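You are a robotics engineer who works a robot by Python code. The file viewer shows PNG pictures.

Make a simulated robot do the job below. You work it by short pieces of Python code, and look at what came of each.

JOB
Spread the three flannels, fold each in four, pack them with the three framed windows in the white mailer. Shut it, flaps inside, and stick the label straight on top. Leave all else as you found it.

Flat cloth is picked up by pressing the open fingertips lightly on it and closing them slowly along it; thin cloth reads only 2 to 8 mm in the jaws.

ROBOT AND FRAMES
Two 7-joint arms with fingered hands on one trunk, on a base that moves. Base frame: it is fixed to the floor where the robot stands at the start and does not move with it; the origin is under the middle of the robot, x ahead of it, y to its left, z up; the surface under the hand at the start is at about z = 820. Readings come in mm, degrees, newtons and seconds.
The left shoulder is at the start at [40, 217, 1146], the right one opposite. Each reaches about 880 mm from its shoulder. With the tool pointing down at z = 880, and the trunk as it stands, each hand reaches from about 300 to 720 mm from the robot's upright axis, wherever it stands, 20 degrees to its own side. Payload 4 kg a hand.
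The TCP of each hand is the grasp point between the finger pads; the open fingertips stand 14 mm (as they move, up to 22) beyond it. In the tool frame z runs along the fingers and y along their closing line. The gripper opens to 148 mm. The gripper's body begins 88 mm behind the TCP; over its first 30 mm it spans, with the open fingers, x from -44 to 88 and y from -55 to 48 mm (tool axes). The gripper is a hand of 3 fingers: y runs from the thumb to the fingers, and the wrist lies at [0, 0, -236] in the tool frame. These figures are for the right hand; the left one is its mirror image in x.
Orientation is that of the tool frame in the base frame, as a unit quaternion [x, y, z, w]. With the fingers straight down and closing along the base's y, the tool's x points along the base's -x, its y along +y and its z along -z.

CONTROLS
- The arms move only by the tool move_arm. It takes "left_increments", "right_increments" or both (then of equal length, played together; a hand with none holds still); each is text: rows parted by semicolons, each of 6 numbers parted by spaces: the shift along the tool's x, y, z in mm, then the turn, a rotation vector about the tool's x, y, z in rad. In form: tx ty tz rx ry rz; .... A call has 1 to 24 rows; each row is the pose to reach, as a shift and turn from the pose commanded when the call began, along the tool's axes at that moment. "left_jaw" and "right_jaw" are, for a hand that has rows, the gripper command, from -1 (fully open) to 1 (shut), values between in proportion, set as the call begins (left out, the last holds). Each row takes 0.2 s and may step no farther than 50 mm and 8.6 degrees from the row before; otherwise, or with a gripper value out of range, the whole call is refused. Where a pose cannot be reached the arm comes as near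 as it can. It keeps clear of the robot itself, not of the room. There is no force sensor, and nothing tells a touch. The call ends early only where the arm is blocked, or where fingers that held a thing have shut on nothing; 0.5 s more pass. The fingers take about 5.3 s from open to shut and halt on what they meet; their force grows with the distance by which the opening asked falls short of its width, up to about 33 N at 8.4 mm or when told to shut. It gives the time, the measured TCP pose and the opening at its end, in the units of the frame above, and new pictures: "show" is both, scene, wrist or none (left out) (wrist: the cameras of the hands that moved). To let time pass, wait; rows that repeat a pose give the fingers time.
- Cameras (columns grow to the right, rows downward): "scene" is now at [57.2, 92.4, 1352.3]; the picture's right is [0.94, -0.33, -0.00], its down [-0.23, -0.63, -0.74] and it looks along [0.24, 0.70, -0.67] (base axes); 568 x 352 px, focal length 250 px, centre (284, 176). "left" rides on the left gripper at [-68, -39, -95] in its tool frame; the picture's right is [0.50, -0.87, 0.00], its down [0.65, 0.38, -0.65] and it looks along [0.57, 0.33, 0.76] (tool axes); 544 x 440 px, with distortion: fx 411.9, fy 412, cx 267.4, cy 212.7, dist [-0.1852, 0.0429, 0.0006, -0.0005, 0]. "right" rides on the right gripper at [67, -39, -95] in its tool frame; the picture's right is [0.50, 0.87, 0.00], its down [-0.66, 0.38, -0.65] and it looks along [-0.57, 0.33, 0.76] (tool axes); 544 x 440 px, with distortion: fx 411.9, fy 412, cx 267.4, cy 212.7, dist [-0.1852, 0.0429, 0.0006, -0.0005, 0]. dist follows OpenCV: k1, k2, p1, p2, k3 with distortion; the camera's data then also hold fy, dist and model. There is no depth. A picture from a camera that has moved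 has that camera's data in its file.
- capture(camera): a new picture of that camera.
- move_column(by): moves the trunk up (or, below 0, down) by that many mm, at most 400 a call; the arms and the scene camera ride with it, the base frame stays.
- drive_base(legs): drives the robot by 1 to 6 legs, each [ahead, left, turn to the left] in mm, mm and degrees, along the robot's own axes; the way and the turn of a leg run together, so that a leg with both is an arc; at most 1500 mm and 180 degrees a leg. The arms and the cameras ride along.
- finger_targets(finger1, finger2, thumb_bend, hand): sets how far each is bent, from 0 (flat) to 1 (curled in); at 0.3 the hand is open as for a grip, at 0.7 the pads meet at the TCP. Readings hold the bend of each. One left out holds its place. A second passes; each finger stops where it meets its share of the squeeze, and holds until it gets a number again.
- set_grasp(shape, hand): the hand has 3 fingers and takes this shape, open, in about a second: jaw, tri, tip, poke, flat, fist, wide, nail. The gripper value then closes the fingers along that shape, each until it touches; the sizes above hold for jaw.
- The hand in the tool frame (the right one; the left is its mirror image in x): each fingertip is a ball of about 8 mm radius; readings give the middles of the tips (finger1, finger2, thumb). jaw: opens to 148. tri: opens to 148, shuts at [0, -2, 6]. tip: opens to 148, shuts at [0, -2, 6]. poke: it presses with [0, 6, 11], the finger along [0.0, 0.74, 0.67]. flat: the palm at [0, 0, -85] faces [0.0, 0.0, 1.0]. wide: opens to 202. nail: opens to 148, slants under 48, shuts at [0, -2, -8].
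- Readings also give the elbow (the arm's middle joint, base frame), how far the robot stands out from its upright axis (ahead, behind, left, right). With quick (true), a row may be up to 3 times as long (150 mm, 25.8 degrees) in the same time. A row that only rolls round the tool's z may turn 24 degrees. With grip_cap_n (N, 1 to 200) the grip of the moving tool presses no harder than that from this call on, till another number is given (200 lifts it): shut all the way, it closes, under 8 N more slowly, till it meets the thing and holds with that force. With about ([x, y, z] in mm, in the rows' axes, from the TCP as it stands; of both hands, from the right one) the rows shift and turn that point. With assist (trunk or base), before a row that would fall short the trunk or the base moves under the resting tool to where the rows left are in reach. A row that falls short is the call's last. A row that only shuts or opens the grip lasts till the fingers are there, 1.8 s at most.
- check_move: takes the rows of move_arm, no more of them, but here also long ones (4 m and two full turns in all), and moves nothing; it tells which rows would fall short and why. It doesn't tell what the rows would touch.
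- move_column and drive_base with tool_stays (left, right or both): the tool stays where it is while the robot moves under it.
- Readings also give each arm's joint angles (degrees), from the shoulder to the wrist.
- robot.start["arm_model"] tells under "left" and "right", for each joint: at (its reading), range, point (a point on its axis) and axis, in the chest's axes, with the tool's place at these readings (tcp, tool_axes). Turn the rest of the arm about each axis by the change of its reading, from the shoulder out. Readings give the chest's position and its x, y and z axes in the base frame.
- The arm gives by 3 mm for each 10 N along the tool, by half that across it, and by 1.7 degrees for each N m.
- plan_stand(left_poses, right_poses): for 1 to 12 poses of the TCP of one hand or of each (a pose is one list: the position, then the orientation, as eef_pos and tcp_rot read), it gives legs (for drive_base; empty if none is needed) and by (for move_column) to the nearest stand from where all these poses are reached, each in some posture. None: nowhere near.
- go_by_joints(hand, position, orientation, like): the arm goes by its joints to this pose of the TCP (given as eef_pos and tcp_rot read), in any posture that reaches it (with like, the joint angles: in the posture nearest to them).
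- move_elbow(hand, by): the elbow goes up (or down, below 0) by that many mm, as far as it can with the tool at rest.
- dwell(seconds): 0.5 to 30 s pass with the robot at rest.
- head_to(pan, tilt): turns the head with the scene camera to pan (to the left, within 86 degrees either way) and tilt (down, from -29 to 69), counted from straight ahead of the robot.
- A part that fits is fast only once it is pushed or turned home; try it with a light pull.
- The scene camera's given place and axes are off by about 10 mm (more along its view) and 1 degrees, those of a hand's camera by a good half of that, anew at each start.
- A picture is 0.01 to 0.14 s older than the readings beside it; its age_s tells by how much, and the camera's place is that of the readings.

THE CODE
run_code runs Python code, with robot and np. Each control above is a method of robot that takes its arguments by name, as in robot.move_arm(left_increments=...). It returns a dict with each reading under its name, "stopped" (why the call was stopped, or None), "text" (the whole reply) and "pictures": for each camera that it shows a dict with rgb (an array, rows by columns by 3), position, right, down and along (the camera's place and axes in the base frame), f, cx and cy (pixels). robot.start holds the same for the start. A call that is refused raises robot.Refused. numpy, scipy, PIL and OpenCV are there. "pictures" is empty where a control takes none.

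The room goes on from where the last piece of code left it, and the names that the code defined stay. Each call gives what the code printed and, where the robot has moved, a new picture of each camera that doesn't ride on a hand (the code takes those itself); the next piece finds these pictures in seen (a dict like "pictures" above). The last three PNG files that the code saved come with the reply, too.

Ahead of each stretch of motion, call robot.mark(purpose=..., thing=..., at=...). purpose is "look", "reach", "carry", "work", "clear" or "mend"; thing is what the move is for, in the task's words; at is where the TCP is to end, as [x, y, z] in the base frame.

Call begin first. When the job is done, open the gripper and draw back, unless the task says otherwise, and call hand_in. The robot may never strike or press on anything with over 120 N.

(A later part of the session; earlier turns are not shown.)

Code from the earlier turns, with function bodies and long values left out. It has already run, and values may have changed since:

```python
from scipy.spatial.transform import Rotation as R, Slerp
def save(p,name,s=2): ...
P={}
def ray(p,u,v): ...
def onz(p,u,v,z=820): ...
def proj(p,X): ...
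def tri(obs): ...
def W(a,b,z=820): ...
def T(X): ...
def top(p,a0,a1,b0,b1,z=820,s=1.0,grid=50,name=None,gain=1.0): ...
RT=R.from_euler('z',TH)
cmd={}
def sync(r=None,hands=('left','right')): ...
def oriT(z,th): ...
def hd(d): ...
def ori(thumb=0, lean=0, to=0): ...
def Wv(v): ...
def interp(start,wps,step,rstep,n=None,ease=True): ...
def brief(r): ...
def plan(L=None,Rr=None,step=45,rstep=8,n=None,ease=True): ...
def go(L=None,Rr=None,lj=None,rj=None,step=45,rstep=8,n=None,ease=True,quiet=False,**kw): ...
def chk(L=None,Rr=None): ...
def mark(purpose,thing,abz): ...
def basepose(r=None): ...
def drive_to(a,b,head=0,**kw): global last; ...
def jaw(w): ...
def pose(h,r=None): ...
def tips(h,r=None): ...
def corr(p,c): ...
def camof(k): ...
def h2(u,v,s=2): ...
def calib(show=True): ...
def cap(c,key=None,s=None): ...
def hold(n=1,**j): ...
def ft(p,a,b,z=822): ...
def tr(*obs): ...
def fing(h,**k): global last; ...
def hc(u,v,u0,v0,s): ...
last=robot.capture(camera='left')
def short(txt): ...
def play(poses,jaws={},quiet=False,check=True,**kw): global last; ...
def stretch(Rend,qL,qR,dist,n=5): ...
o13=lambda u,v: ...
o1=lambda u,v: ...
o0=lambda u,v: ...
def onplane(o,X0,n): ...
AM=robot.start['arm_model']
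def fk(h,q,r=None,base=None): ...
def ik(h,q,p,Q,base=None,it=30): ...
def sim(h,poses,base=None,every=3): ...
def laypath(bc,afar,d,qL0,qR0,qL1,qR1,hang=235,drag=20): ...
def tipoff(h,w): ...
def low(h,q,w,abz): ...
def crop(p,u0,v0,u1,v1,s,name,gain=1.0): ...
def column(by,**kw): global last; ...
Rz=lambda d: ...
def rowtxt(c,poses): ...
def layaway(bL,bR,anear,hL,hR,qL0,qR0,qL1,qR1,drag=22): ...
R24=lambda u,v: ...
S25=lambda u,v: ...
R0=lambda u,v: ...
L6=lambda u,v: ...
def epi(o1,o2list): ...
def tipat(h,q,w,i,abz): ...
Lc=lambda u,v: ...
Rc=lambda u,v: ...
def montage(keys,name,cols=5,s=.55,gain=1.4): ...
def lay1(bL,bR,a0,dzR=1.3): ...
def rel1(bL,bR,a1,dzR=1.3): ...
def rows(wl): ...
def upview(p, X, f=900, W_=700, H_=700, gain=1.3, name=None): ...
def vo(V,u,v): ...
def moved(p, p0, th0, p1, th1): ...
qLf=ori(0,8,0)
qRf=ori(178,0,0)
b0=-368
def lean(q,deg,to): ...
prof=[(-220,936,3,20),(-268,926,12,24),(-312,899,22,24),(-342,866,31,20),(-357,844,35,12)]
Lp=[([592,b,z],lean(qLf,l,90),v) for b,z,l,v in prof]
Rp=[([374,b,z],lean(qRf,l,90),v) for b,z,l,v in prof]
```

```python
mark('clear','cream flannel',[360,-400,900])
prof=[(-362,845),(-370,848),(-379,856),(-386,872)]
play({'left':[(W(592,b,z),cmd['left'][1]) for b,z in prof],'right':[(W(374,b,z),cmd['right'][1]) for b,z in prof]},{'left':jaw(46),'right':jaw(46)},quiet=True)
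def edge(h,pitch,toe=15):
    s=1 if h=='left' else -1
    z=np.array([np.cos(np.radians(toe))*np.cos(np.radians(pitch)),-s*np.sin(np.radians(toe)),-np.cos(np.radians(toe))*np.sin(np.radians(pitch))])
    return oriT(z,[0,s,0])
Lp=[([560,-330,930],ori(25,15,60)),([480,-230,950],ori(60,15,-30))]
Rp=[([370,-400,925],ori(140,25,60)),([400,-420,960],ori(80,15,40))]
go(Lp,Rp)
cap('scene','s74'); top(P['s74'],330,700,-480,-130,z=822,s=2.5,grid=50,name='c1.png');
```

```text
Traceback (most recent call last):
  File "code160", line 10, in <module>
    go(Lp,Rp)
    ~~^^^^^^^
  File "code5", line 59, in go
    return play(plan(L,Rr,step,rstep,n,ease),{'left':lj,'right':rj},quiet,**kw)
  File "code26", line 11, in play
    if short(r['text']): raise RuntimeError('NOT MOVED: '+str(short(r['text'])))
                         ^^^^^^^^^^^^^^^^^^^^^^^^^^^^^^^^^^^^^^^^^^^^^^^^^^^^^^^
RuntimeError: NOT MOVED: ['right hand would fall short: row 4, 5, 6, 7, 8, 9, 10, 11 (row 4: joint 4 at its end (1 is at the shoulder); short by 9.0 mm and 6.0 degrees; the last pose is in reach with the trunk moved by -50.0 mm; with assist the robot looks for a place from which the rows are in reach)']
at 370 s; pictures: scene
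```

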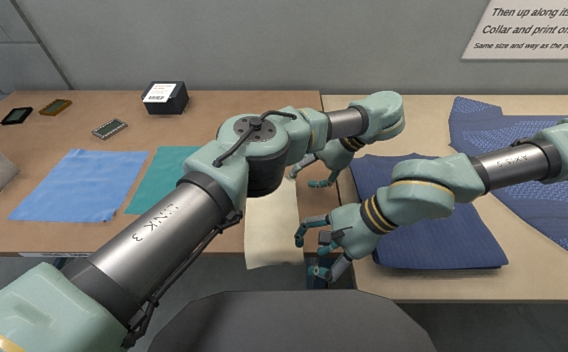

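```python
def simq(h,q0,p0,Q0,wps,base,every=100):
    old=cmd[h]; cmd[h]=(p0,Q0); ps=plan(*( (wps,None) if h=='left' else (None,wps)))[h]; cmd[h]=old
    q=np.array(q0,float); worst=0
    for i,(p_,Q) in enumerate(ps):
        q,e=ik(h,q,p_,Q,base); worst=max(worst,e)
        if (i+1)%every==0 or i==len(ps)-1:
            pts=fk(h,q,base=base)[2]; print(h[0],T(p_).round(),'q',q.round().astype(int),'e%.0f/%.0f'%(e,worst),'elb',T(pts[3]).round(),'wr',T(pts[5]).round())
    return q,ps[-1][0],ps[-1][1]
bp=basepose()[0]
for ba in (-120,-170):
  for pitch in (20,):
    off=W(ba-bp[0],-305-bp[1],0); print('base',ba,pitch)
    for h,mid,b in (('left',[([420,-250,950],ori(60,30,0))],-262),('right',[([330,-400,930],ori(60,30,20)),([350,-380,920],ori(-40,40,10))],-352)):
        st=simq(h,last[h+'_joint angles'],cmd[h][0]+off,cmd[h][1],mid+[([385,b,833],edge(h,pitch))],off)
        st=simq(h,*st,[([400,b,1075],edge(h,55))],off)
        st=simq(h,*st,[([537,b,930],edge(h,60))],off)
```

```text
base -120 20
l [ 385. -262.  833.] q [ 102   14 -141  144 -164  111  172] e306/306 elb [ 276.  -24. 1193.] wr [ 136. -187. 1015.]
l [ 400. -262. 1075.] q [ 113   32  -95  119 -128   83  155] e0/279 elb [ 221.   74. 1267.] wr [ 269. -201. 1262.]
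l [ 537. -262.  930.] q [  94   24  -99   86 -125   65  138] e0/0 elb [ 265.   27. 1162.] wr [ 423. -201. 1127.]
r [ 385. -352.  833.] q [ 102   13 -141  144 -164  111  172] e305/305 elb [ 275. -592. 1192.] wr [ 133. -429. 1014.]
r [ 400. -352. 1075.] q [ 113   31  -95  118 -128   83  154] e0/278 elb [ 222. -688. 1266.] wr [ 269. -413. 1262.]
r [ 537. -352.  930.] q [  94   23  -99   85 -125   66  137] e0/0 elb [ 265. -641. 1160.] wr [ 423. -413. 1127.]
base -170 20
l [ 385. -262.  833.] q [  96   22 -135  137 -164  100  172] e290/290 elb [ 217.   23. 1160.] wr [ 121. -184.  998.]
l [ 400. -262. 1075.] q [ 114   30 -101  108 -123   74  150] e0/255 elb [ 175.   61. 1275.] wr [ 269. -201. 1262.]
l [ 537. -262.  930.] q [  94   18 -102   70 -114   60  127] e0/0 elb [ 225.   -8. 1165.] wr [ 423. -201. 1127.]
r [ 385. -352.  833.] q [  96   21 -135  136 -164   99  172] e286/286 elb [ 216. -637. 1158.] wr [ 122. -431.  996.]
r [ 400. -352. 1075.] q [ 114   28 -100  108 -123   75  149] e0/252 elb [ 175. -676. 1273.] wr [ 269. -413. 1262.]
r [ 537. -352.  930.] q [  94   17 -102   69 -114   60  126] e0/0 elb [ 225. -606. 1163.] wr [ 423. -413. 1127.]
at 370 s; pictures: none, as the robot has not moved
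```

```python
def sols(h,abz,Q,base=None,N=150,seed=0):
    rg=np.array(AM[h]['range']); rs=np.random.RandomState(seed); out=[]
    for _ in range(N):
        q,e=ik(h,rg[:,0]+(rg[:,1]-rg[:,0])*(.15+.7*rs.rand(7)),Wv(abz),Q,base,60)
        if e<1:
            pts=fk(h,q,base=base)[2]; m=min((q-rg[:,0]).min(),(rg[:,1]-q).min())
            out.append((q,T(pts[3]),m))
    return out
off=W(-140-bp[0],-305-bp[1],0)
S_=sols('left',[385,-262,833],edge('left',20),off)
for q,e,m in sorted(S_,key=lambda x:x[1][2])[::3]:
    if m>8 and e[1]>-120: print(q.round().astype(int),e.round(),round(m))
```

```text
[  2  -2 -21 122  11 -63 -63] [ -60. -114.  780.] 21
[  4   3 -25 122   8 -64 -55] [-48. -87. 781.] 22
[  6   7 -29 122   7 -65 -47] [-36. -63. 784.] 22
[  7   8 -31 122   6 -66 -45] [-31. -54. 786.] 22
[  9  11 -34 122   5 -67 -39] [-20. -36. 791.] 22
[ 11  14 -38 122   4 -68 -34] [ -9. -21. 796.] 22
[ 11  15 -38 122   4 -68 -33] [ -7. -18. 798.] 22
[ 15  19 -44 122   3 -71 -24] [ 13.   6. 810.] 22
[ 18  21 -49 122   2 -72 -18] [ 27.  20. 819.] 22
[ 23  25 -56 122   2 -75  -9] [ 51.  40. 838.] 22
[ 25  26 -58 122   2 -76  -7] [ 57.  45. 843.] 22
[ 31  29 -66 122   2 -79   2] [ 81.  59. 864.] 22
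[ 33  30 -69 122   2 -80   5] [ 89.  63. 871.] 22
[ 35  30 -72 122   3 -82   8] [ 98.  67. 880.] 22
[ 40  31 -77 122   3 -84  14] [114.  72. 897.] 22
[ 44  32 -82 122   4 -86  19] [127.  75. 911.] 22
[ 47  32 -87 122   5 -88  24] [140.  76. 926.] 22
[ 49  32 -89 122   5 -89  26] [145.  76. 931.] 22
[ 53  32 -94 122   6 -90  31] [158.  76. 947.] 22
[  78   24 -127  122   17 -103   65] [ 233.   31. 1055.] 20
[  82   21 -133  122   19 -105   72] [ 243.   14. 1074.] 14
at 370 s; pictures: none, as the robot has not moved
```

```python
mark('reach','cream flannel, near end of the half fold',[320,-235,930])
go([([592,-380,945],None)],[([378,-385,945],None)],quiet=True)
drive_to(-140,-305)
def joints(h,abz,Q,like):
    global last
    q,e=ik(h,like,Wv(abz),Q,None,80); print('like',q.round(),e)
    last=robot.go_by_joints(hand=h,position=[float(x) for x in Wv(abz)],orientation=[float(x) for x in Q.as_quat()],like=[float(x) for x in q])
    cmd[h]=(Wv(abz),Q); brief(last); print(last['stopped'])
joints('left',[335,-215,930],edge('left',30),[40,31,-70,122,3,-84,10])
joints('right',[335,-395,930],edge('right',30),[40,31,-70,122,3,-84,10])
cap('left','l77',2);cap('right','r77',2);cap('scene','s74',2);
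```

```text
t=373.8 stop=None
 l abz=[ 410.8 -350.1  945.5] err=[0. 0. 0.] z=[ 0.13  0.57 -0.81] th=[ 0.99 -0.07  0.11] w=45.5 bend=[0.57, 0.57, 0.58] j=[  97  -21 -107   46 -148  139    7] elb=[ 229. -247. 1174.]
 r abz=[ 196.7 -355.6  945.2] err=[0. 0. 0.] z=[-0.    0.57 -0.82] th=[-1.    0.02  0.02] w=47.1 bend=[0.58, 0.57, 0.57] j=[ 107   44 -111  138 -103   47  -98] elb=[ 172. -757. 1213.]
(array([-139.32165319, -304.88182457]), 0.10000000000000142) [620.0, 280.0, 290.0, 530.0]
like [  41.   35.  -58.  144.   44. -112.   13.] 5.055034831754275
Traceback (most recent call last):
  File "code163", line 9, in <module>
    joints('left',[335,-215,930],edge('left',30),[40,31,-70,122,3,-84,10])
    ~~~~~~^^^^^^^^^^^^^^^^^^^^^^^^^^^^^^^^^^^^^^^^^^^^^^^^^^^^^^^^^^^^^^^^
  File "code163", line 7, in joints
    last=robot.go_by_joints(hand=h,position=[float(x) for x in Wv(abz)],orientation=[float(x) for x in Q.as_quat()],like=[float(x) for x in q])
Refused: it found no way there; nothing moved
at 374 s; pictures: scene
```

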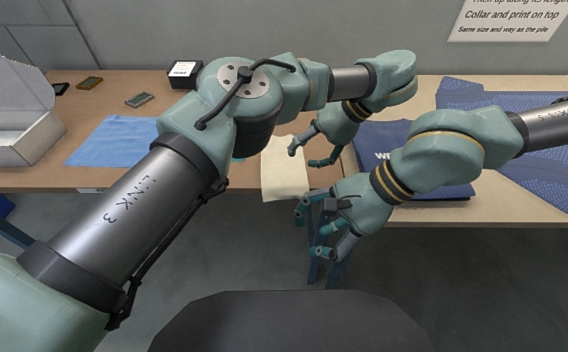

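```python
joints('left',[420,-190,930],edge('left',35),[45,31,-70,122,15,-90,0])
joints('right',[420,-420,930],edge('right',35),[45,31,-70,122,15,-90,0])
cap('left','l77',2);cap('right','r77',2);cap('scene','s74',2);
```

```text
like [ 52.  40. -59. 128.  51. -92.   3.] 0.0019683262875001897
t=380.6 stop=None
 l abz=[ 420.4 -190.2  930.6] err=[ 0.4 -0.2  0.6] z=[ 0.79 -0.26 -0.55] th=[ 0.21  0.97 -0.15] w=45.5 bend=[0.57, 0.57, 0.58] j=[ 52  39 -59 129  51 -94   4] elb=[147. 122. 973.]
 r abz=[ 198.4 -354.9  944.3] err=[ 1.6  0.7 -0.9] z=[-0.01  0.57 -0.82] th=[-1.    0.02  0.02] w=47.1 bend=[0.58, 0.57, 0.57] j=[ 107   44 -111  138 -103   47  -98] elb=[ 171. -758. 1212.]
None
like [ 52.  38. -58. 128.  51. -94.   3.] 0.001932368467986392
t=385.5 stop=None
 l abz=[ 420.4 -190.1  930.2] err=[ 0.4 -0.1  0.2] z=[ 0.79 -0.26 -0.55] th=[ 0.21  0.97 -0.15] w=45.5 bend=[0.57, 0.57, 0.58] j=[ 52  39 -59 129  51 -94   4] elb=[147. 122. 973.]
 r abz=[ 419.5 -419.4  929.6] err=[-0.5  0.6 -0.4] z=[ 0.79  0.26 -0.55] th=[ 0.21 -0.97 -0.15] w=47.1 bend=[0.58, 0.58, 0.57] j=[ 52  39 -58 129  51 -95   4] elb=[ 147. -730.  970.]
None
at 386 s; pictures: scene, left.png, right.png, scene.png
```

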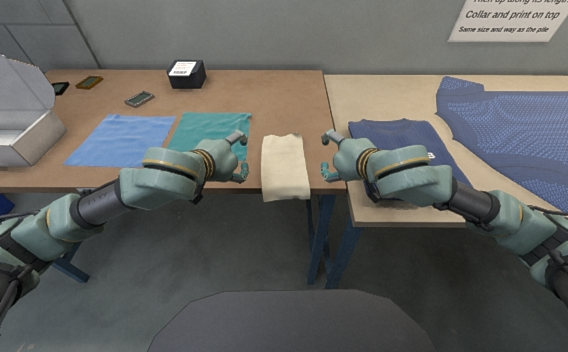

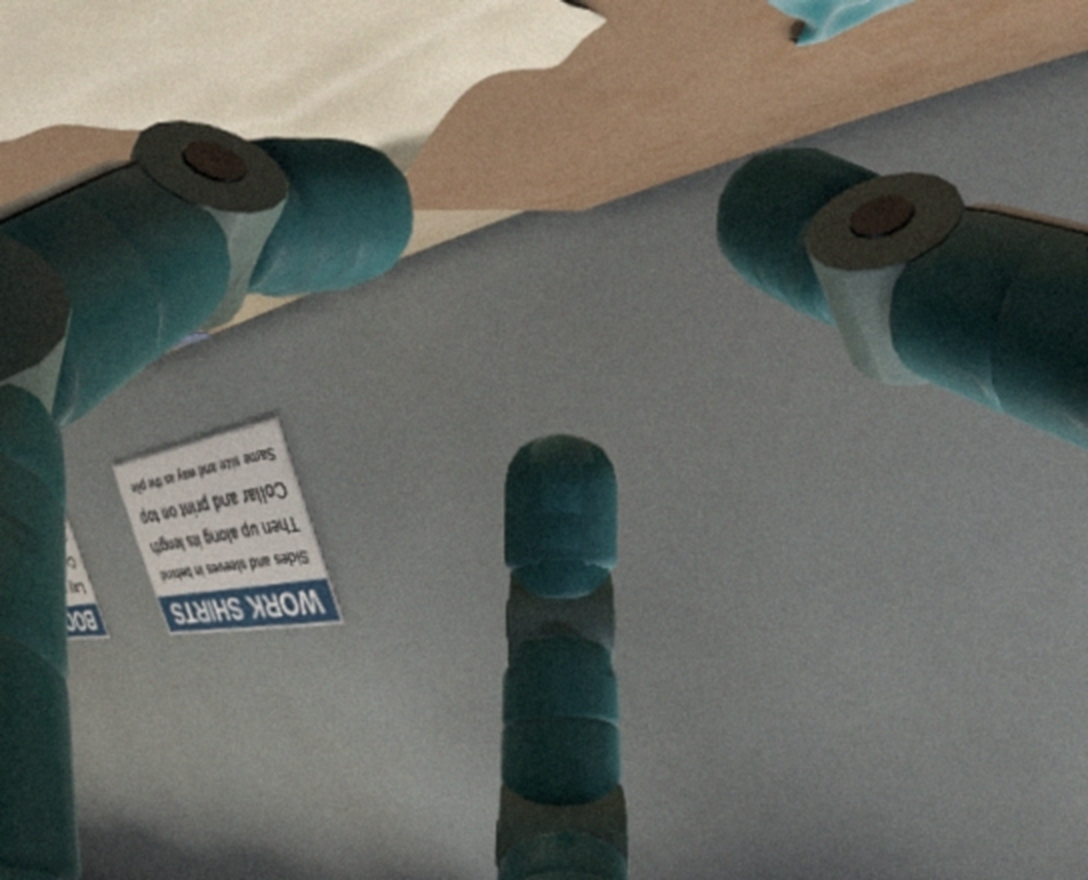

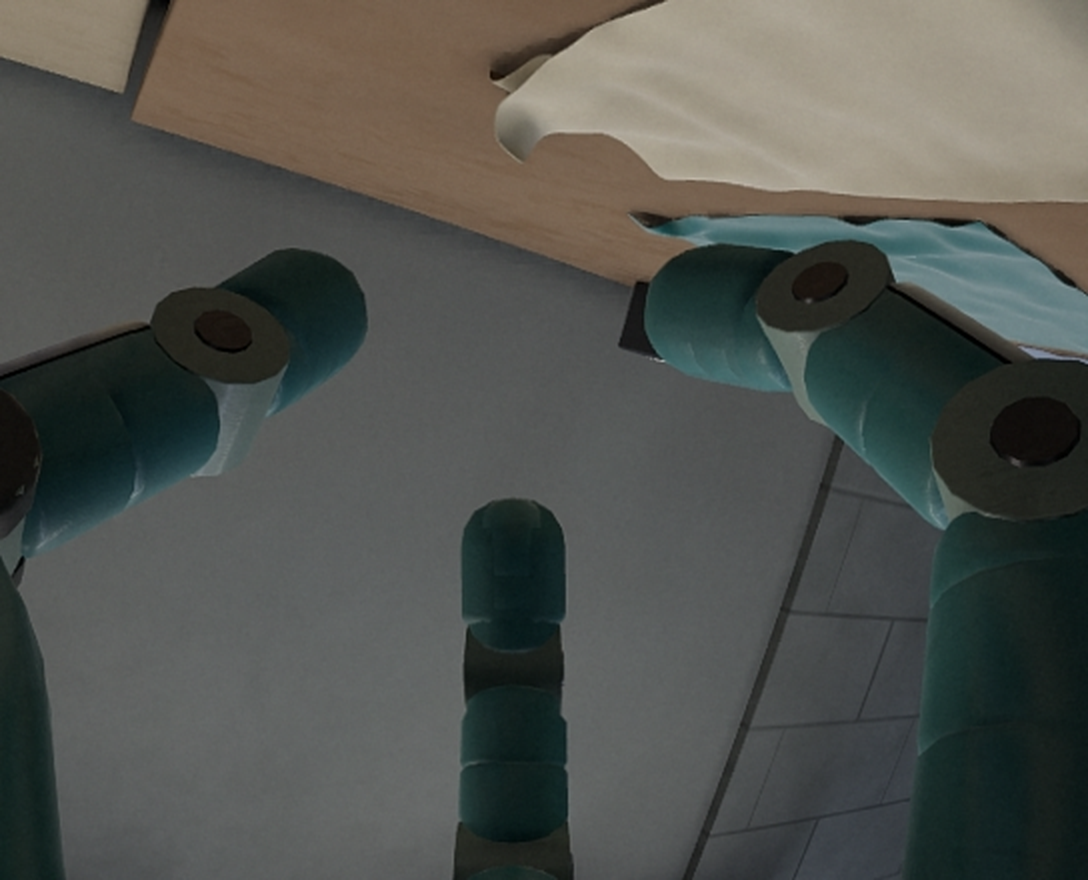

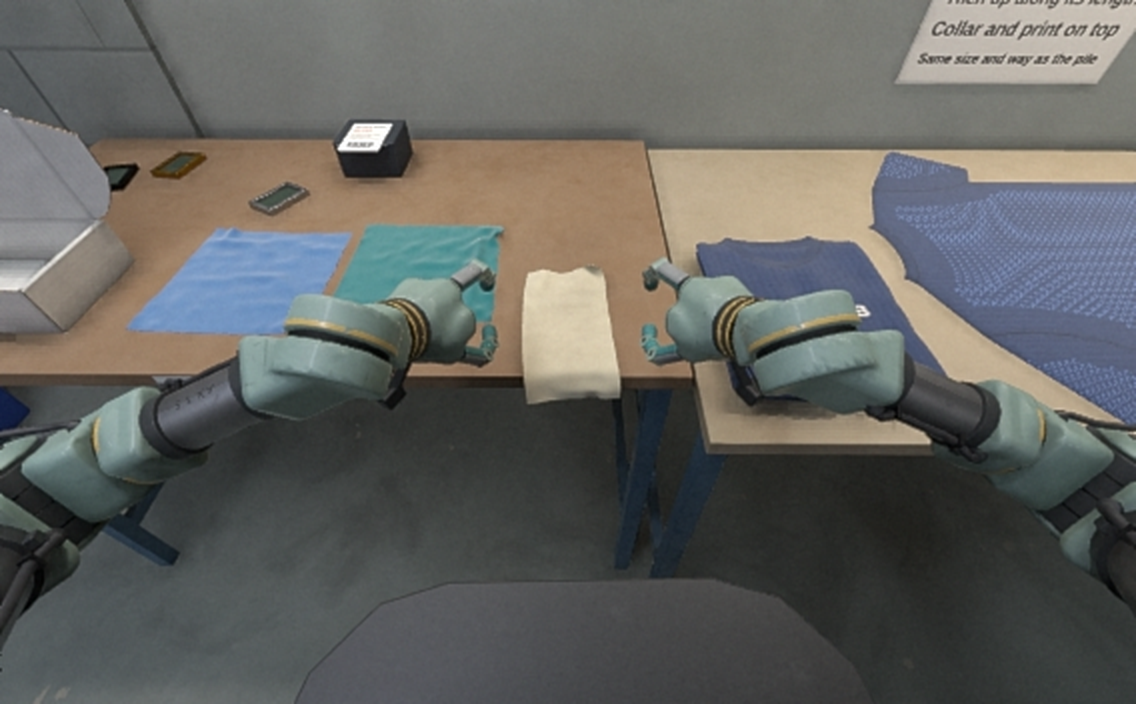

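```python
top(P['s74'],330,700,-480,-130,z=822,s=2.5,grid=50,name='c1.png')
Lp=[([372,-235,885],edge('left',25)),([335,-252,826],edge('left',20))]
Rp=[([372,-378,885],edge('right',25)),([335,-362,826],edge('right',20))]
pp=plan(Lp,Rp,step=35); sim('left',pp['left']); sim('right',pp['right'])
mark('reach','cream flannel, near end of the half fold',[335,-252,826])
play(pp,{'left':jaw(56),'right':jaw(56)})
cap('left','l78');cap('right','r78');cap('scene','s75')
V1=upview(P['l78'],[380,-300,822],f=500,W_=800,H_=600,gain=1.6,name='c2.png')
V2=upview(P['r78'],[380,-315,822],f=500,W_=800,H_=600,gain=1.6,name='c3.png')
```

```text
l 0 [ 411. -199.  921.] q [ 50  39 -60 130  46 -94   4] e0 elb [140. 116. 960.] wr [ 220. -138. 1046.]
l 3 [ 358. -241.  863.] q [ 35  33 -69 132  14 -92   8] e0 elb [ 95.  86. 888.] wr [ 149. -180.  953.]
l 5 [ 335. -252.  826.] q [ 29  32 -74 129  -1 -87  10] e0 elb [ 67.  80. 865.] wr [ 121. -191.  904.]
r 0 [ 411. -412.  921.] q [ 50  37 -60 129  46 -95   4] e0 elb [ 143. -726.  955.] wr [ 220. -473. 1046.]
r 3 [ 358. -372.  863.] q [ 35  33 -69 132  14 -92   7] e0 elb [  95. -699.  885.] wr [ 149. -433.  952.]
r 5 [ 335. -362.  826.] q [ 30  32 -74 129  -1 -87  10] e0 elb [  67. -694.  863.] wr [ 121. -423.  904.]
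t=387.3 stop=None
 l abz=[ 334.9 -252.7  826.1] err=[-0.1 -0.7  0.1] z=[ 0.91 -0.26 -0.33] th=[ 0.24  0.97 -0.09] w=54.9 bend=[0.55, 0.55, 0.55] j=[ 30  32 -74 130  -1 -88  10] elb=[ 68.  80. 865.]
 r abz=[ 335.  -362.1  826.2] err=[ 0.  -0.1  0.2] z=[ 0.91  0.26 -0.33] th=[ 0.24 -0.97 -0.09] w=56.2 bend=[0.55, 0.55, 0.55] j=[ 28  32 -73 130  -2 -87   9] elb=[  63. -693.  863.]
at 387 s; pictures: scene, c1.png, c2.png, c3.png
```

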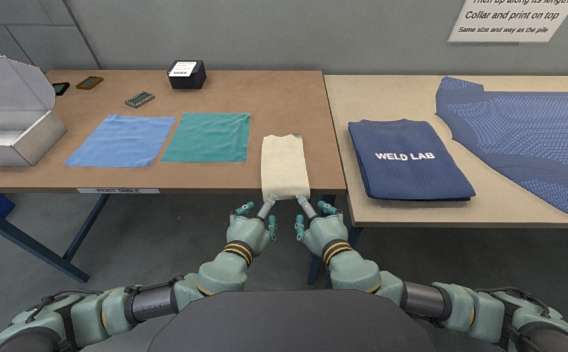

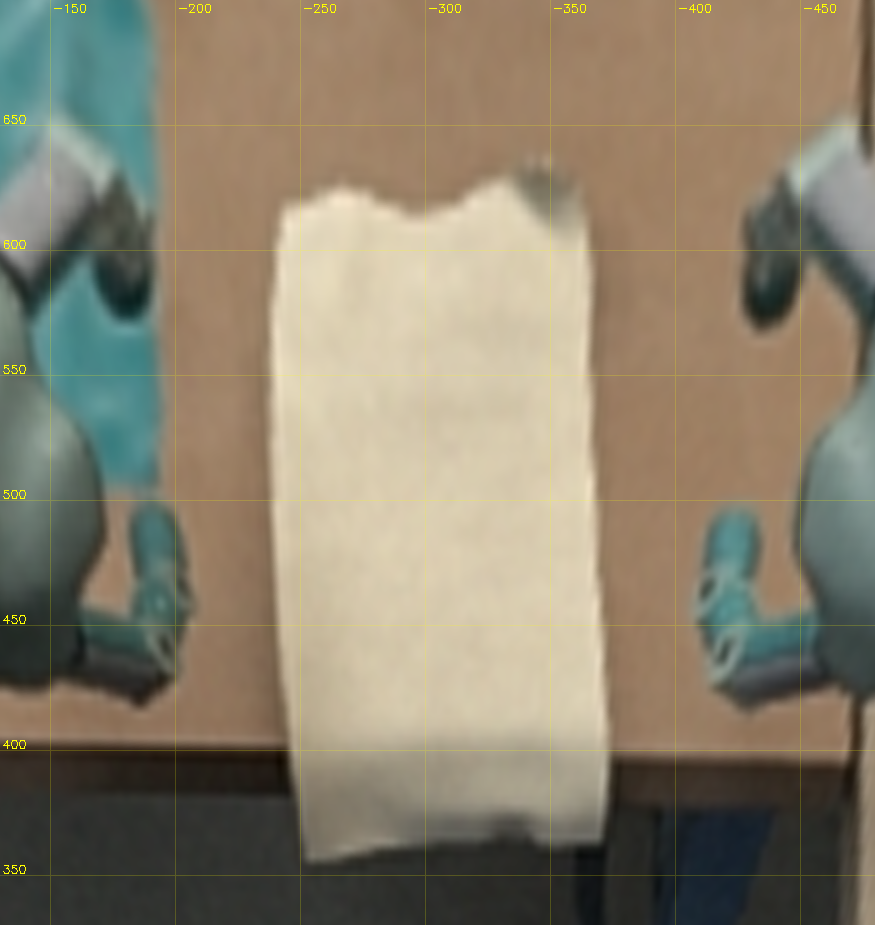

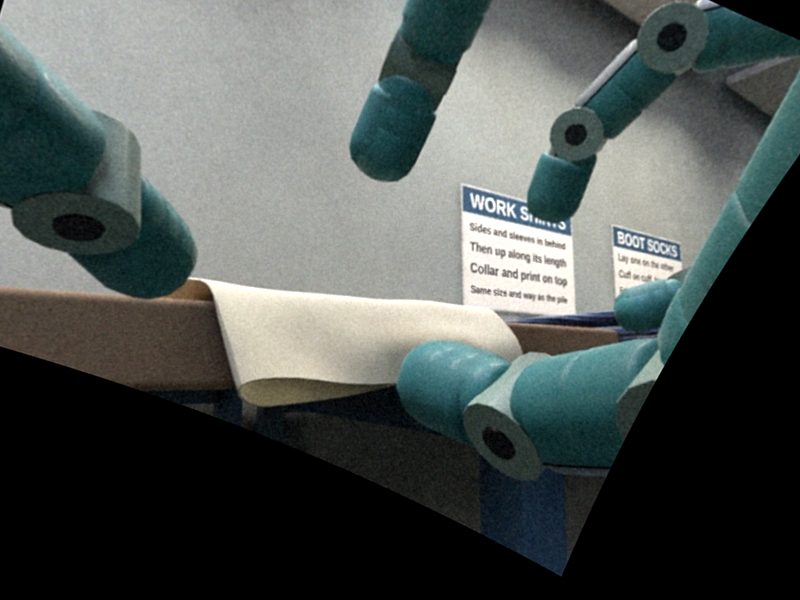

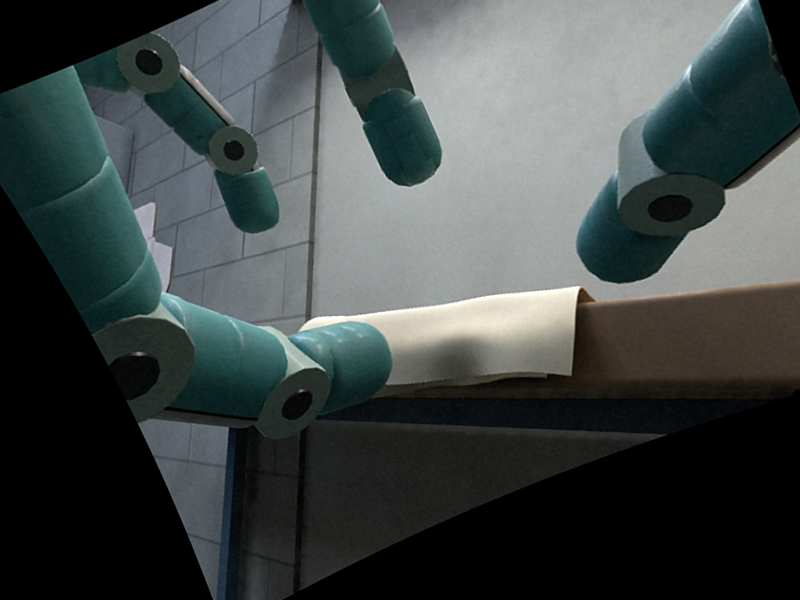

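```python
s=P['s74']
def sp(a,b): return (s,*proj(s,W(a,b,822)))
tr(vo(V1,243,398),sp(355,-252))
tr(vo(V2,571,375),sp(362,-370))
tr(vo(V2,546,377),sp(364,-360))
tr(vo(V2,580,289),sp(402,-373))
tr(vo(V1,210,283),sp(402,-246))
def ona(p,u,v,a):
    o,d=ray(p,u,v); o=T(o); d=T(d+0) if False else RT.inv().apply(d); return o+d*(a-o[0])/d[0]
print([ona(*vo(V2,u,v),401).round(1) for u,v in ((600,301),(780,284),(600,397),(780,395))])
print([ona(*vo(V1,u,v),404).round(1) for u,v in ((20,291),(200,300),(150,389),(225,391))])
print([T(x).round(1) for x in tips('left')],[T(x).round(1) for x in tips('right')])
```

```text
[ 378.2 -247.9  791. ] [[-3.6, 0.3], [-0.4, -0.2]]
[ 382.8 -373.7  793.8] [[-0.3, -0.0], [-0.0, 0.0]]
[ 386.  -364.2  793.2] [[2.5, 0.1], [0.3, -0.2]]
[ 401.5 -372.8  822.5] [[-0.4, -0.0], [-0.1, 0.0]]
[ 400.5 -244.4  824.8] [[-4.9, 0.4], [-0.7, -0.2]]
[array([ 401. , -378.7,  817.7]), array([ 401. , -424.7,  817.1]), array([ 401. , -376.5,  787.6]), array([ 401. , -421.3,  788. ])]
[array([ 404. , -196. ,  819.3]), array([ 404. , -240.7,  820.2]), array([ 404. , -228.1,  793.3]), array([ 404. , -249.5,  792. ])]
[array([ 325.4, -271. ,  796.5]), array([ 345.6, -271.1,  854.7]), array([ 349.2, -219.8,  820.9])] [array([ 325.2, -343. ,  796.8]), array([ 346.3, -343.3,  854.6]), array([ 348.4, -395. ,  821.3])]
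at 387 s; pictures: none, as the robot has not moved
```

```python
def edge(h,pitch,toe=15,roll=0):
    s=1 if h=='left' else -1
    z=np.array([np.cos(np.radians(toe))*np.cos(np.radians(pitch)),-s*np.sin(np.radians(toe)),-np.cos(np.radians(toe))*np.sin(np.radians(pitch))])
    q=oriT(z,[0,s,0]); return q*R.from_rotvec([0,0,s*np.radians(roll)])
qL=edge('left',5,25,30); qR=edge('right',0,0,0); w=63
for h,q in (('left',qL),('right',qR)): print((RT.inv()*q).apply(tipoff(h,w)).round(1),(RT.inv()*q).apply([67 if h=='right' else -68,-39,-95]).round())
pL=tipat('left',qL,w,0,[391,-262,774]); pR=tipat('right',qR,w,0,[392,-333,776]); print(pL,pR)
Lp=[(pL+[-30,3,0],qL,25),(pL,qL,12)]; Rp=[(pR+[-30,0,0],qR,25),(pR,qR,12)]
pp=plan(Lp,Rp); sim('left',pp['left'],every=100); sim('right',pp['right'],every=100)
r=robot.check_move(**{h+'_increments':rowtxt(cmd[h],pp[h]) for h in pp}); print(r['text'])
```

```text
[[  1.9  -2.5 -40.3]
 [ -7.4 -33.9  20.7]
 [ 21.7  28.9  18.2]] [-61. 102. -34.]
[[  6.   20.  -34.6]
 [  6.   20.   34.6]
 [  6.  -40.    0. ]] [-95. -39. -67.]
[ 389.06921284 -259.46382996  814.32083212] [ 386.   -353.    810.64]
l 0 [ 337. -252.  825.] q [ 31  33 -76 128  -4 -85   9] e0 elb [ 70.  84. 872.] wr [ 122. -189.  897.]
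l 8 [ 389. -259.  814.] q [ 43  36 -92 111 -32 -65   2] e0 elb [111.  99. 914.] wr [ 176. -160.  833.]
r 0 [ 337. -361.  824.] q [ 28  31 -73 127  -6 -87  10] e0 elb [  60. -686.  856.] wr [ 119. -415.  894.]
r 8 [ 386. -353.  811.] q [ 26  19 -74 104 -34 -88  24] e0 elb [  60. -617.  827.] wr [ 150. -353.  811.]
every row is in reach
left fingertips at the last pose, as now bent (base frame): [[464.0, -79.0, 778.0], [468.0, -108.0, 833.0], [469.0, -45.0, 831.0]]
right fingertips at the last pose, as now bent (base frame): [[495.0, -145.0, 780.0], [495.0, -145.0, 842.0], [517.0, -194.0, 811.0]]
at 387 s; pictures: scene
```

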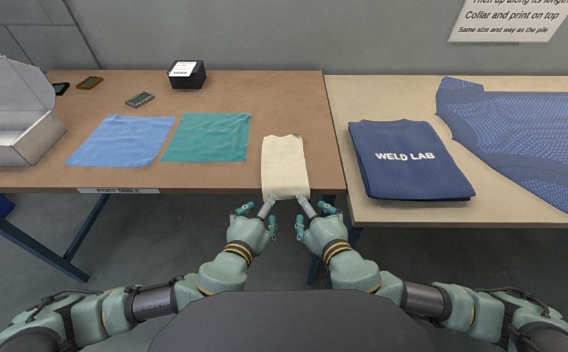

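```python
mark('reach','cream flannel, overhanging end',pL)
play(pp,{'left':jaw(w),'right':jaw(w)})
print([T(x).round(1) for x in tips('left')],[T(x).round(1) for x in tips('right')])
cap('left','l79');cap('right','r79')
V1=upview(P['l79'],[390,-275,805],f=450,W_=800,H_=600,gain=1.6,name='c1.png')
V2=upview(P['r79'],[390,-345,805],f=450,W_=800,H_=600,gain=1.6,name='c2.png')
```

```text
t=389.8 stop=None
 l abz=[ 388.9 -259.3  814.4] err=[-0.2  0.2  0.1] z=[ 0.9  -0.42 -0.08] th=[0.41 0.79 0.46] w=61.9 bend=[0.53, 0.53, 0.53] j=[ 43  36 -91 112 -32 -66   1] elb=[111. 101. 912.]
 r abz=[ 385.9 -352.7  810.7] err=[-0.1  0.3  0.1] z=[ 1. -0. -0.] th=[-0. -1. -0.] w=63.4 bend=[0.53, 0.53, 0.53] j=[ 26  20 -75 104 -34 -89  24] elb=[  60. -618.  827.]
[array([ 391.4, -261.4,  775.1]), array([ 382.4, -292.1,  834.8]), array([ 410.6, -229.8,  833. ])] [array([ 392.3, -332.7,  775.9]), array([ 392. , -332.7,  845.5]), array([ 391.4, -391.3,  810.8])]
at 390 s; pictures: scene, c1.png, c2.png
```

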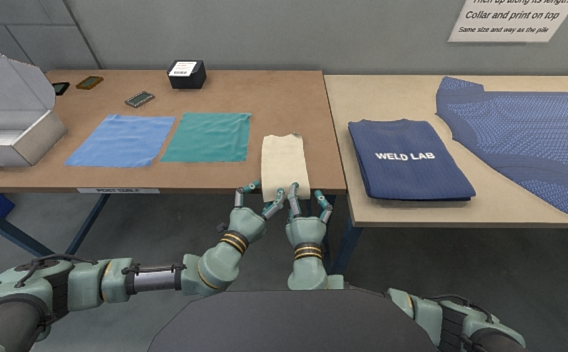

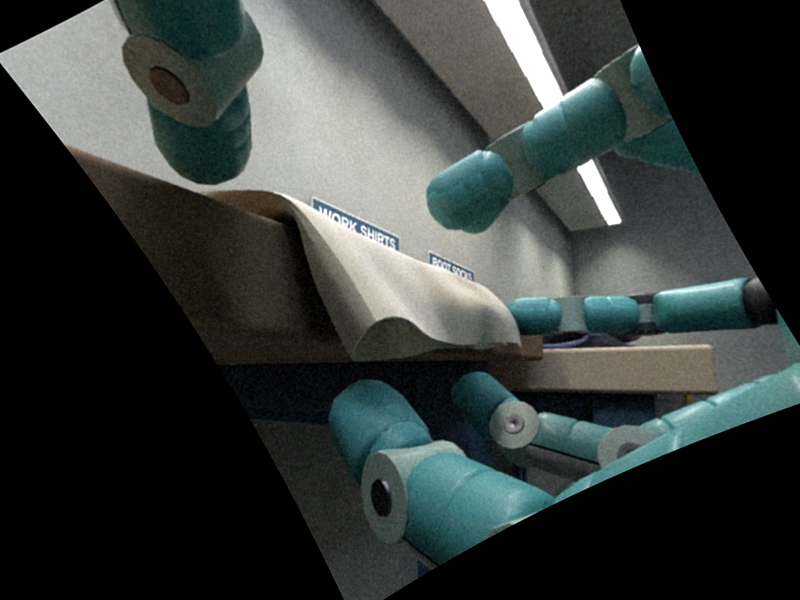

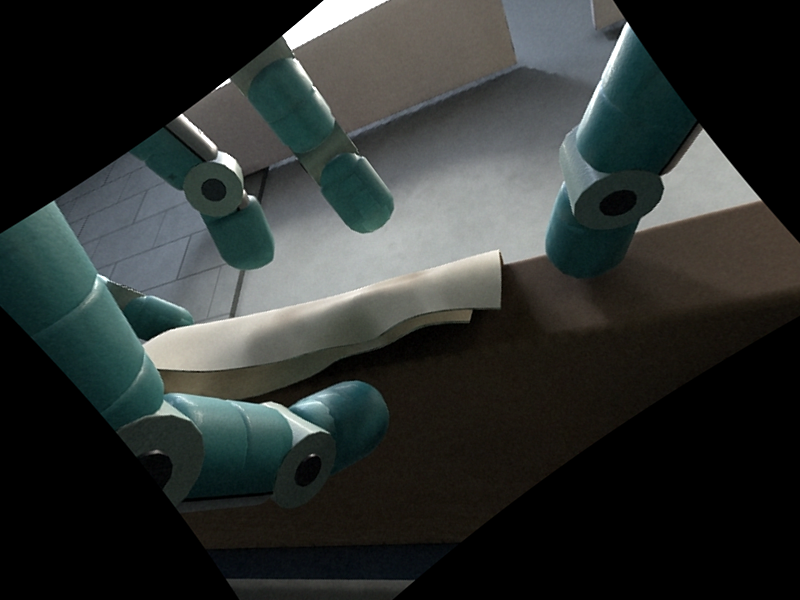

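```python
for z in (789,793):
    print(z,[T(onz(*vo(V2,u,v),z)).round().tolist() for u,v in ((470,323),(420,328),(380,343),(340,357),(300,375),(250,395))])
    print(z,[T(onz(*vo(V1,u,v),z)).round().tolist() for u,v in ((356,359),(400,355),(450,350),(500,345))])
print([T(onz(*vo(V2,u,v),788)).round().tolist() for u,v in ((560,333),(700,312),(790,293))])
```

```text
789 [[382.0, -366.0, 789.0], [379.0, -355.0, 789.0], [383.0, -343.0, 789.0], [386.0, -330.0, 789.0], [391.0, -314.0, 789.0], [399.0, -290.0, 789.0]]
789 [[391.0, -257.0, 789.0], [369.0, -241.0, 789.0], [353.0, -229.0, 789.0], [344.0, -221.0, 789.0]]
793 [[389.0, -364.0, 793.0], [386.0, -352.0, 793.0], [390.0, -339.0, 793.0], [393.0, -325.0, 793.0], [399.0, -307.0, 793.0], [407.0, -282.0, 793.0]]
793 [[481.0, -375.0, 793.0], [428.0, -336.0, 793.0], [391.0, -306.0, 793.0], [367.0, -288.0, 793.0]]
[[393.0, -384.0, 788.0], [395.0, -412.0, 788.0], [394.0, -427.0, 788.0]]
at 390 s; pictures: none, as the robot has not moved
```

```python
Lp=[(pL+[4,6,1],qL,8),(pL+[3.5,6,12],qL,6),(pL+[2,2,21],qL,8)]
Rp=[(pR+[4,-13,1],qR,8),(pR+[1.2,-13,12],qR,6),(pR+[1,-4,22],qR,8)]
mark('work','cream flannel: scoop up the overhanging end',pL+[2,2,21])
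go(Lp,Rp,ease=False)
print([T(x).round(1) for x in tips('left')],[T(x).round(1) for x in tips('right')])
cap('left','l80');cap('right','r80')
V1=upview(P['l80'],[390,-275,815],f=450,W_=800,H_=600,gain=1.6,name='c1.png')
V2=upview(P['r80'],[390,-345,815],f=450,W_=800,H_=600,gain=1.6,name='c2.png')
```

```text
t=391.5 stop=None
 l abz=[ 391.2 -257.1  835.3] err=[ 0.1  0.3 -0. ] z=[ 0.9  -0.42 -0.08] th=[0.41 0.79 0.46] w=61.9 bend=[0.53, 0.53, 0.53] j=[ 44  37 -90 115 -28 -66  -2] elb=[116. 107. 920.]
 r abz=[ 386.9 -356.9  833.1] err=[-0.1  0.1  0.5] z=[ 1. -0.  0.] th=[-0. -1. -0.] w=63.7 bend=[0.53, 0.53, 0.53] j=[ 27  21 -74 109 -30 -91  21] elb=[  67. -624.  832.]
[array([ 393.7, -259.2,  796. ]), array([ 384.7, -290. ,  855.7]), array([ 412.9, -227.6,  853.9])] [array([ 393.3, -336.9,  798.3]), array([ 392.9, -336.9,  867.9]), array([ 392.4, -395.5,  833.2])]
at 392 s; pictures: scene, c1.png, c2.png
```

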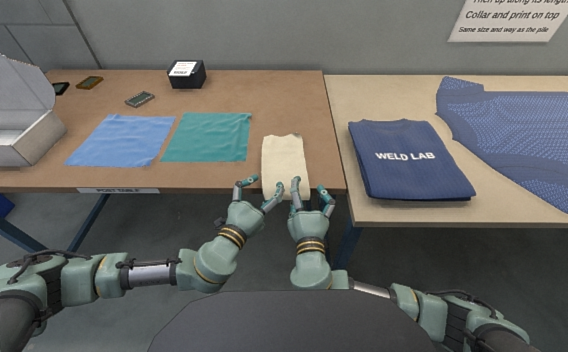

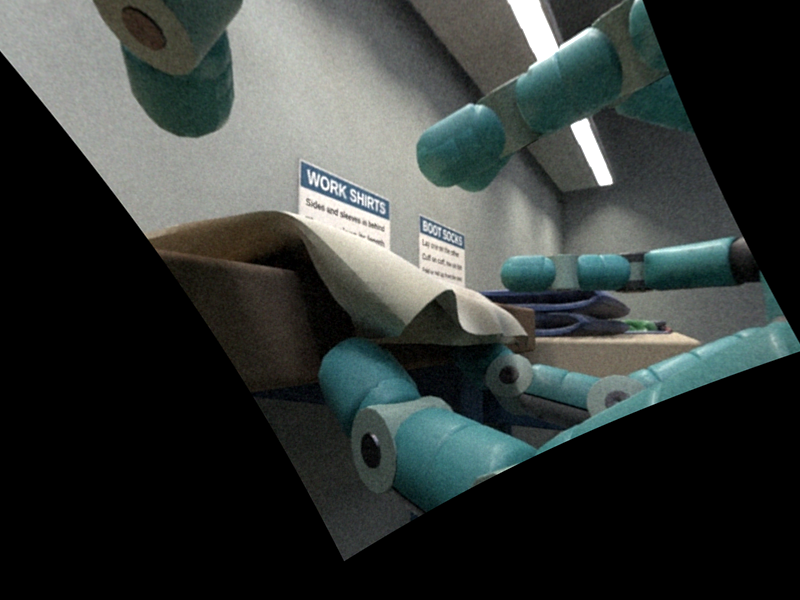

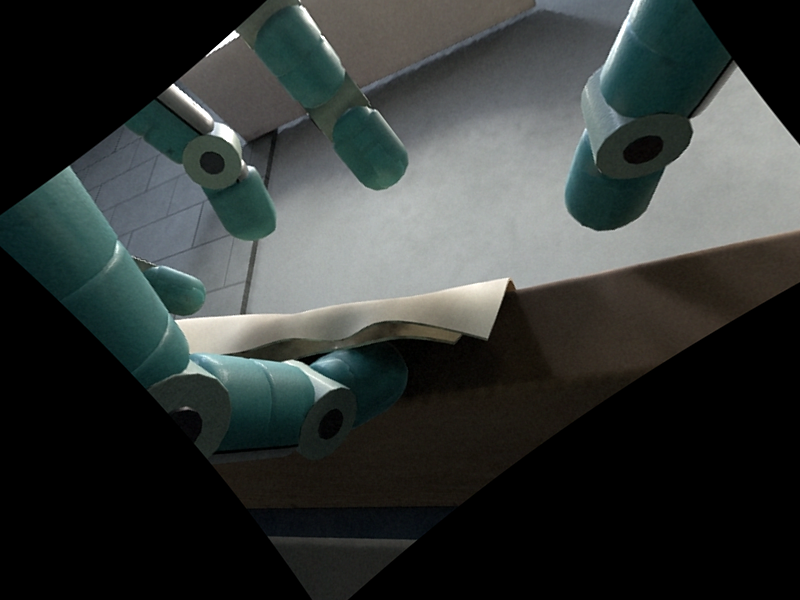

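```python
import inspect
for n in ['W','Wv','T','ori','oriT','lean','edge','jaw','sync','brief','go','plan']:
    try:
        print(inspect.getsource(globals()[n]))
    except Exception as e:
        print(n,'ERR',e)
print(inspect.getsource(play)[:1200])
brief(last)
for h in ('left','right'): print(h,[T(t).round() for t in tips(h)], last[h+'_joint angles'])
cap('scene','s76',2);cap('left','l81',1.3);cap('right','r81',1.3)
```

```text
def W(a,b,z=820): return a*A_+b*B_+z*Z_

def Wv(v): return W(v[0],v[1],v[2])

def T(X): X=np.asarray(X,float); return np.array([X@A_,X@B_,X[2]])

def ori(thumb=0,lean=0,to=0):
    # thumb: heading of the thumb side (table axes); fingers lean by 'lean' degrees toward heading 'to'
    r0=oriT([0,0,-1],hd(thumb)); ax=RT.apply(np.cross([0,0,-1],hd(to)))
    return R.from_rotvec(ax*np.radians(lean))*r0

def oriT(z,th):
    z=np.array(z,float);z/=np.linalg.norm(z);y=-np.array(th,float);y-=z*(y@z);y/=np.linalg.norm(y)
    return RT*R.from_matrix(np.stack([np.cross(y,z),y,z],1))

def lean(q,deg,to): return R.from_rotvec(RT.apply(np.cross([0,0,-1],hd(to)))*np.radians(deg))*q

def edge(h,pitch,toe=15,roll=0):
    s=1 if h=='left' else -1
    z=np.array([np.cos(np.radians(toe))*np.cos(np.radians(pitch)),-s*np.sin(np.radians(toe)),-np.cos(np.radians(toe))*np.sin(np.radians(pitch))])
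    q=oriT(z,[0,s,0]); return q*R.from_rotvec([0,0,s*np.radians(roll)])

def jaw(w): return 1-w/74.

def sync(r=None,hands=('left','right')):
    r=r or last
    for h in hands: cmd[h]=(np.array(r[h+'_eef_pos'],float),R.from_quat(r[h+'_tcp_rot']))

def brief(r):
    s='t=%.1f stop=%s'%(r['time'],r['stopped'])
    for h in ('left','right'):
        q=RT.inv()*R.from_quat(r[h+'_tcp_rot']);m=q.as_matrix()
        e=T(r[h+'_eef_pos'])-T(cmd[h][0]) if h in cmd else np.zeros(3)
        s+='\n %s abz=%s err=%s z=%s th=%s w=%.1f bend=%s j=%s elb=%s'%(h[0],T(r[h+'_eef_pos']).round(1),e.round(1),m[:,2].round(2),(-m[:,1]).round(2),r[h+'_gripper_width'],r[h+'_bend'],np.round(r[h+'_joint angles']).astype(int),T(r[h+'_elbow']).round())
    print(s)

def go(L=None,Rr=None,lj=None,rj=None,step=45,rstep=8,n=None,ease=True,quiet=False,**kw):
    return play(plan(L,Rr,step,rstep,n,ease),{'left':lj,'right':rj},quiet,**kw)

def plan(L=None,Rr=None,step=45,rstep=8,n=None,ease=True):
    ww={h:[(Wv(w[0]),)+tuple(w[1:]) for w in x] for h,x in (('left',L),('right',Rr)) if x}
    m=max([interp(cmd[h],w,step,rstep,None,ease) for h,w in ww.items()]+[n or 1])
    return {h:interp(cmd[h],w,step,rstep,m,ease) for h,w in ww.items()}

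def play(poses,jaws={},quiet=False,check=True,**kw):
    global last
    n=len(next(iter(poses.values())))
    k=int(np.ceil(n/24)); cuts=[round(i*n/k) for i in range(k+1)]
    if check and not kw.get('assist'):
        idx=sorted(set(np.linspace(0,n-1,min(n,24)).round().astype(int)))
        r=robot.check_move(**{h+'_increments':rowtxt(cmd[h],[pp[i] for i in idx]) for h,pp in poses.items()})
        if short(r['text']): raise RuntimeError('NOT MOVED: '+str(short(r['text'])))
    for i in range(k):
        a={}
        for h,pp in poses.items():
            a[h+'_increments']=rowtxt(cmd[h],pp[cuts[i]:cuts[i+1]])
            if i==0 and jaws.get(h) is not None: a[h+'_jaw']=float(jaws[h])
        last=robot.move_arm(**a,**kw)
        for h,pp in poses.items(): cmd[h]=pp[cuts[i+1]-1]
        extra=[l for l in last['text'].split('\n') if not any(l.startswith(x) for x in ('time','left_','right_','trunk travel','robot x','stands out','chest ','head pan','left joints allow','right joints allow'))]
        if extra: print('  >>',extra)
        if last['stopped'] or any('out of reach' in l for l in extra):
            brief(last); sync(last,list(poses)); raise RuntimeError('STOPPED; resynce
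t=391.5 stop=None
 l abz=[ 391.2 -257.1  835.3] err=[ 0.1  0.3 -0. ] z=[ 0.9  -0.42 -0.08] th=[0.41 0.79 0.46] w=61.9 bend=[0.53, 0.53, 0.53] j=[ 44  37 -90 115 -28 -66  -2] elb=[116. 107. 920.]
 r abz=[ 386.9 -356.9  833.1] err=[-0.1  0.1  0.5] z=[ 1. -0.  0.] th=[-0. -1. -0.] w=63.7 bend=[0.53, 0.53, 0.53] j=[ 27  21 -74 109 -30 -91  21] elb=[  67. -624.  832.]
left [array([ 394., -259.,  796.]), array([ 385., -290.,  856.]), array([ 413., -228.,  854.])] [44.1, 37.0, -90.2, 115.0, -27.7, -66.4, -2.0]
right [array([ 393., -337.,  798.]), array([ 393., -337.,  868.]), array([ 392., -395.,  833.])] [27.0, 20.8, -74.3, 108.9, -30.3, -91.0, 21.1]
at 392 s; pictures: scene.png, left.png, right.png
```

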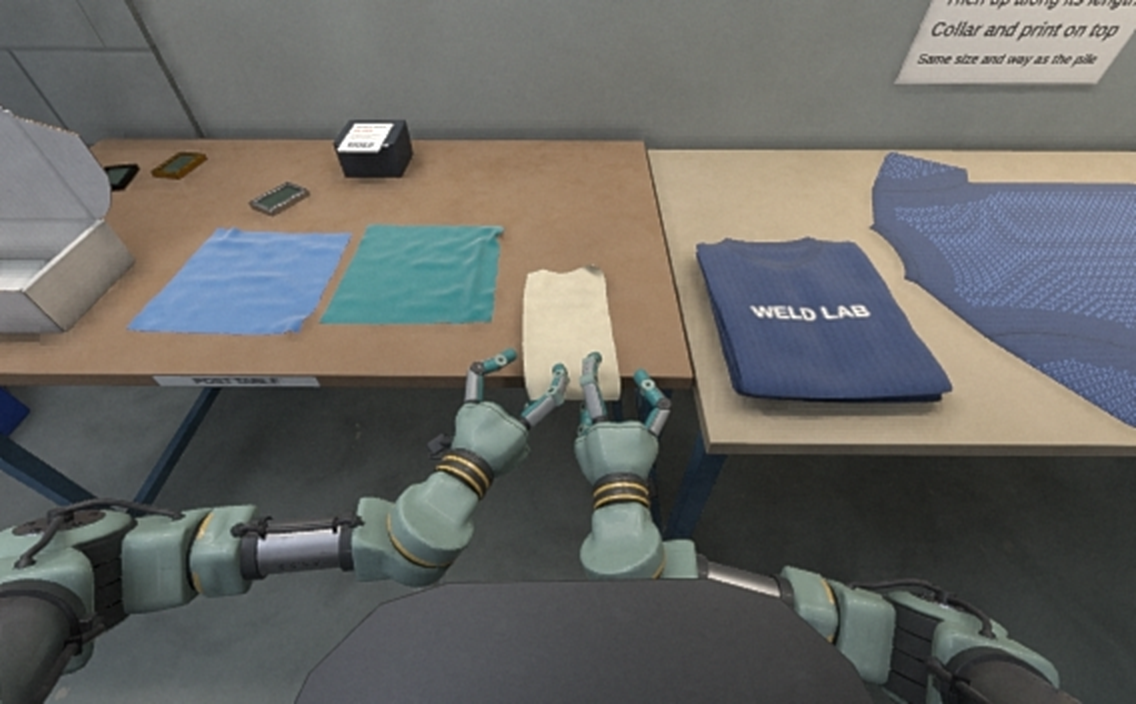

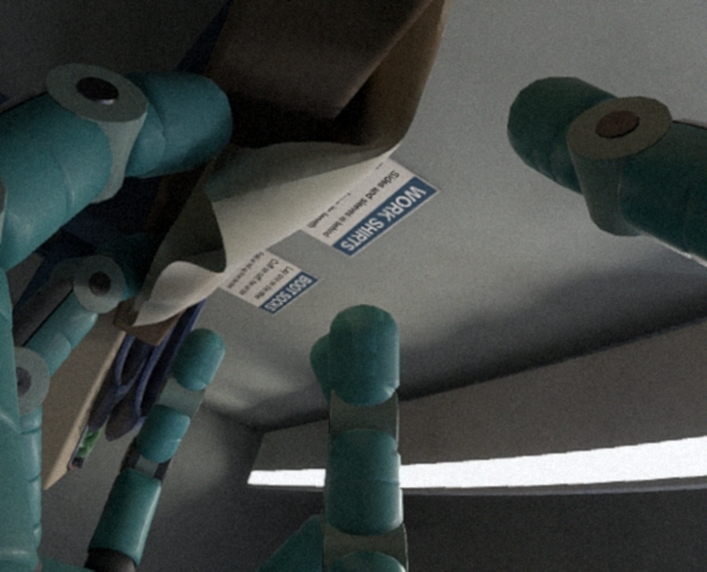

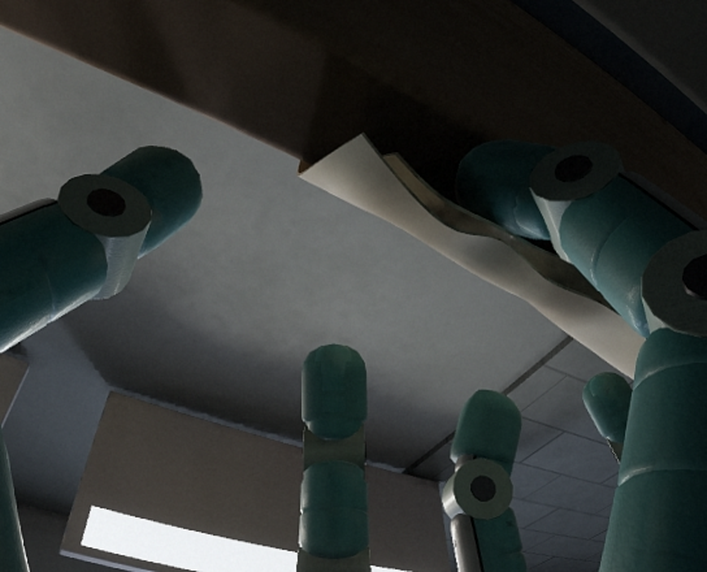

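```python
mark('reach','cream flannel',[389,-305,833])
fing('right',finger1=.76,finger2=.76)
fing('left',finger1=.76,finger2=.76)
for h in ('left','right'): print(h,[T(t).round() for t in tips(h)])
cap('scene','s77');crop(P['s77'],220,110,360,250,6,'scene.png');cap('left','l82',1.3);cap('right','r82',1.3)
```

```text
t=392.6 stop=None
 l abz=[ 391.  -257.2  835.5] err=[-0.   0.3  0.2] z=[ 0.9  -0.42 -0.08] th=[0.41 0.79 0.46] w=61.9 bend=[0.53, 0.53, 0.53] j=[ 44  37 -90 115 -28 -66  -2] elb=[115. 107. 920.]
 r abz=[ 386.8 -356.4  832.7] err=[-0.2  0.6  0.1] z=[ 1. -0.  0.] th=[-0. -1. -0.] w=27.0 bend=[0.71, 0.72, 0.53] j=[ 27  21 -74 109 -30 -91  21] elb=[  66. -624.  832.]
[[8.0, 2.2, 1.3], [-7.4, 0.1, 1.9], [-0.1, -38.6, 5.5]]
t=393.9 stop=None
 l abz=[ 391.  -257.6  835.5] err=[-0.1 -0.1  0.2] z=[ 0.9  -0.42 -0.08] th=[0.41 0.79 0.46] w=26.5 bend=[0.71, 0.71, 0.53] j=[ 44  37 -90 115 -28 -66  -2] elb=[116. 107. 920.]
 r abz=[ 386.7 -356.   832.7] err=[-0.3  1.   0.1] z=[ 1. -0.  0.] th=[-0. -1. -0.] w=26.0 bend=[0.71, 0.72, 0.53] j=[ 27  21 -74 109 -30 -91  21] elb=[  66. -624.  832.]
[[-6.6, 2.1, 3.4], [8.4, 0.9, 2.5], [0.0, -39.2, 6.2]]
left [array([ 394., -258.,  828.]), array([ 392., -263.,  842.]), array([ 413., -229.,  853.])]
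right [array([ 389., -356.,  825.]), array([ 388., -356.,  840.]), array([ 392., -395.,  833.])]
at 394 s; pictures: scene, scene.png, left.png, right.png
```

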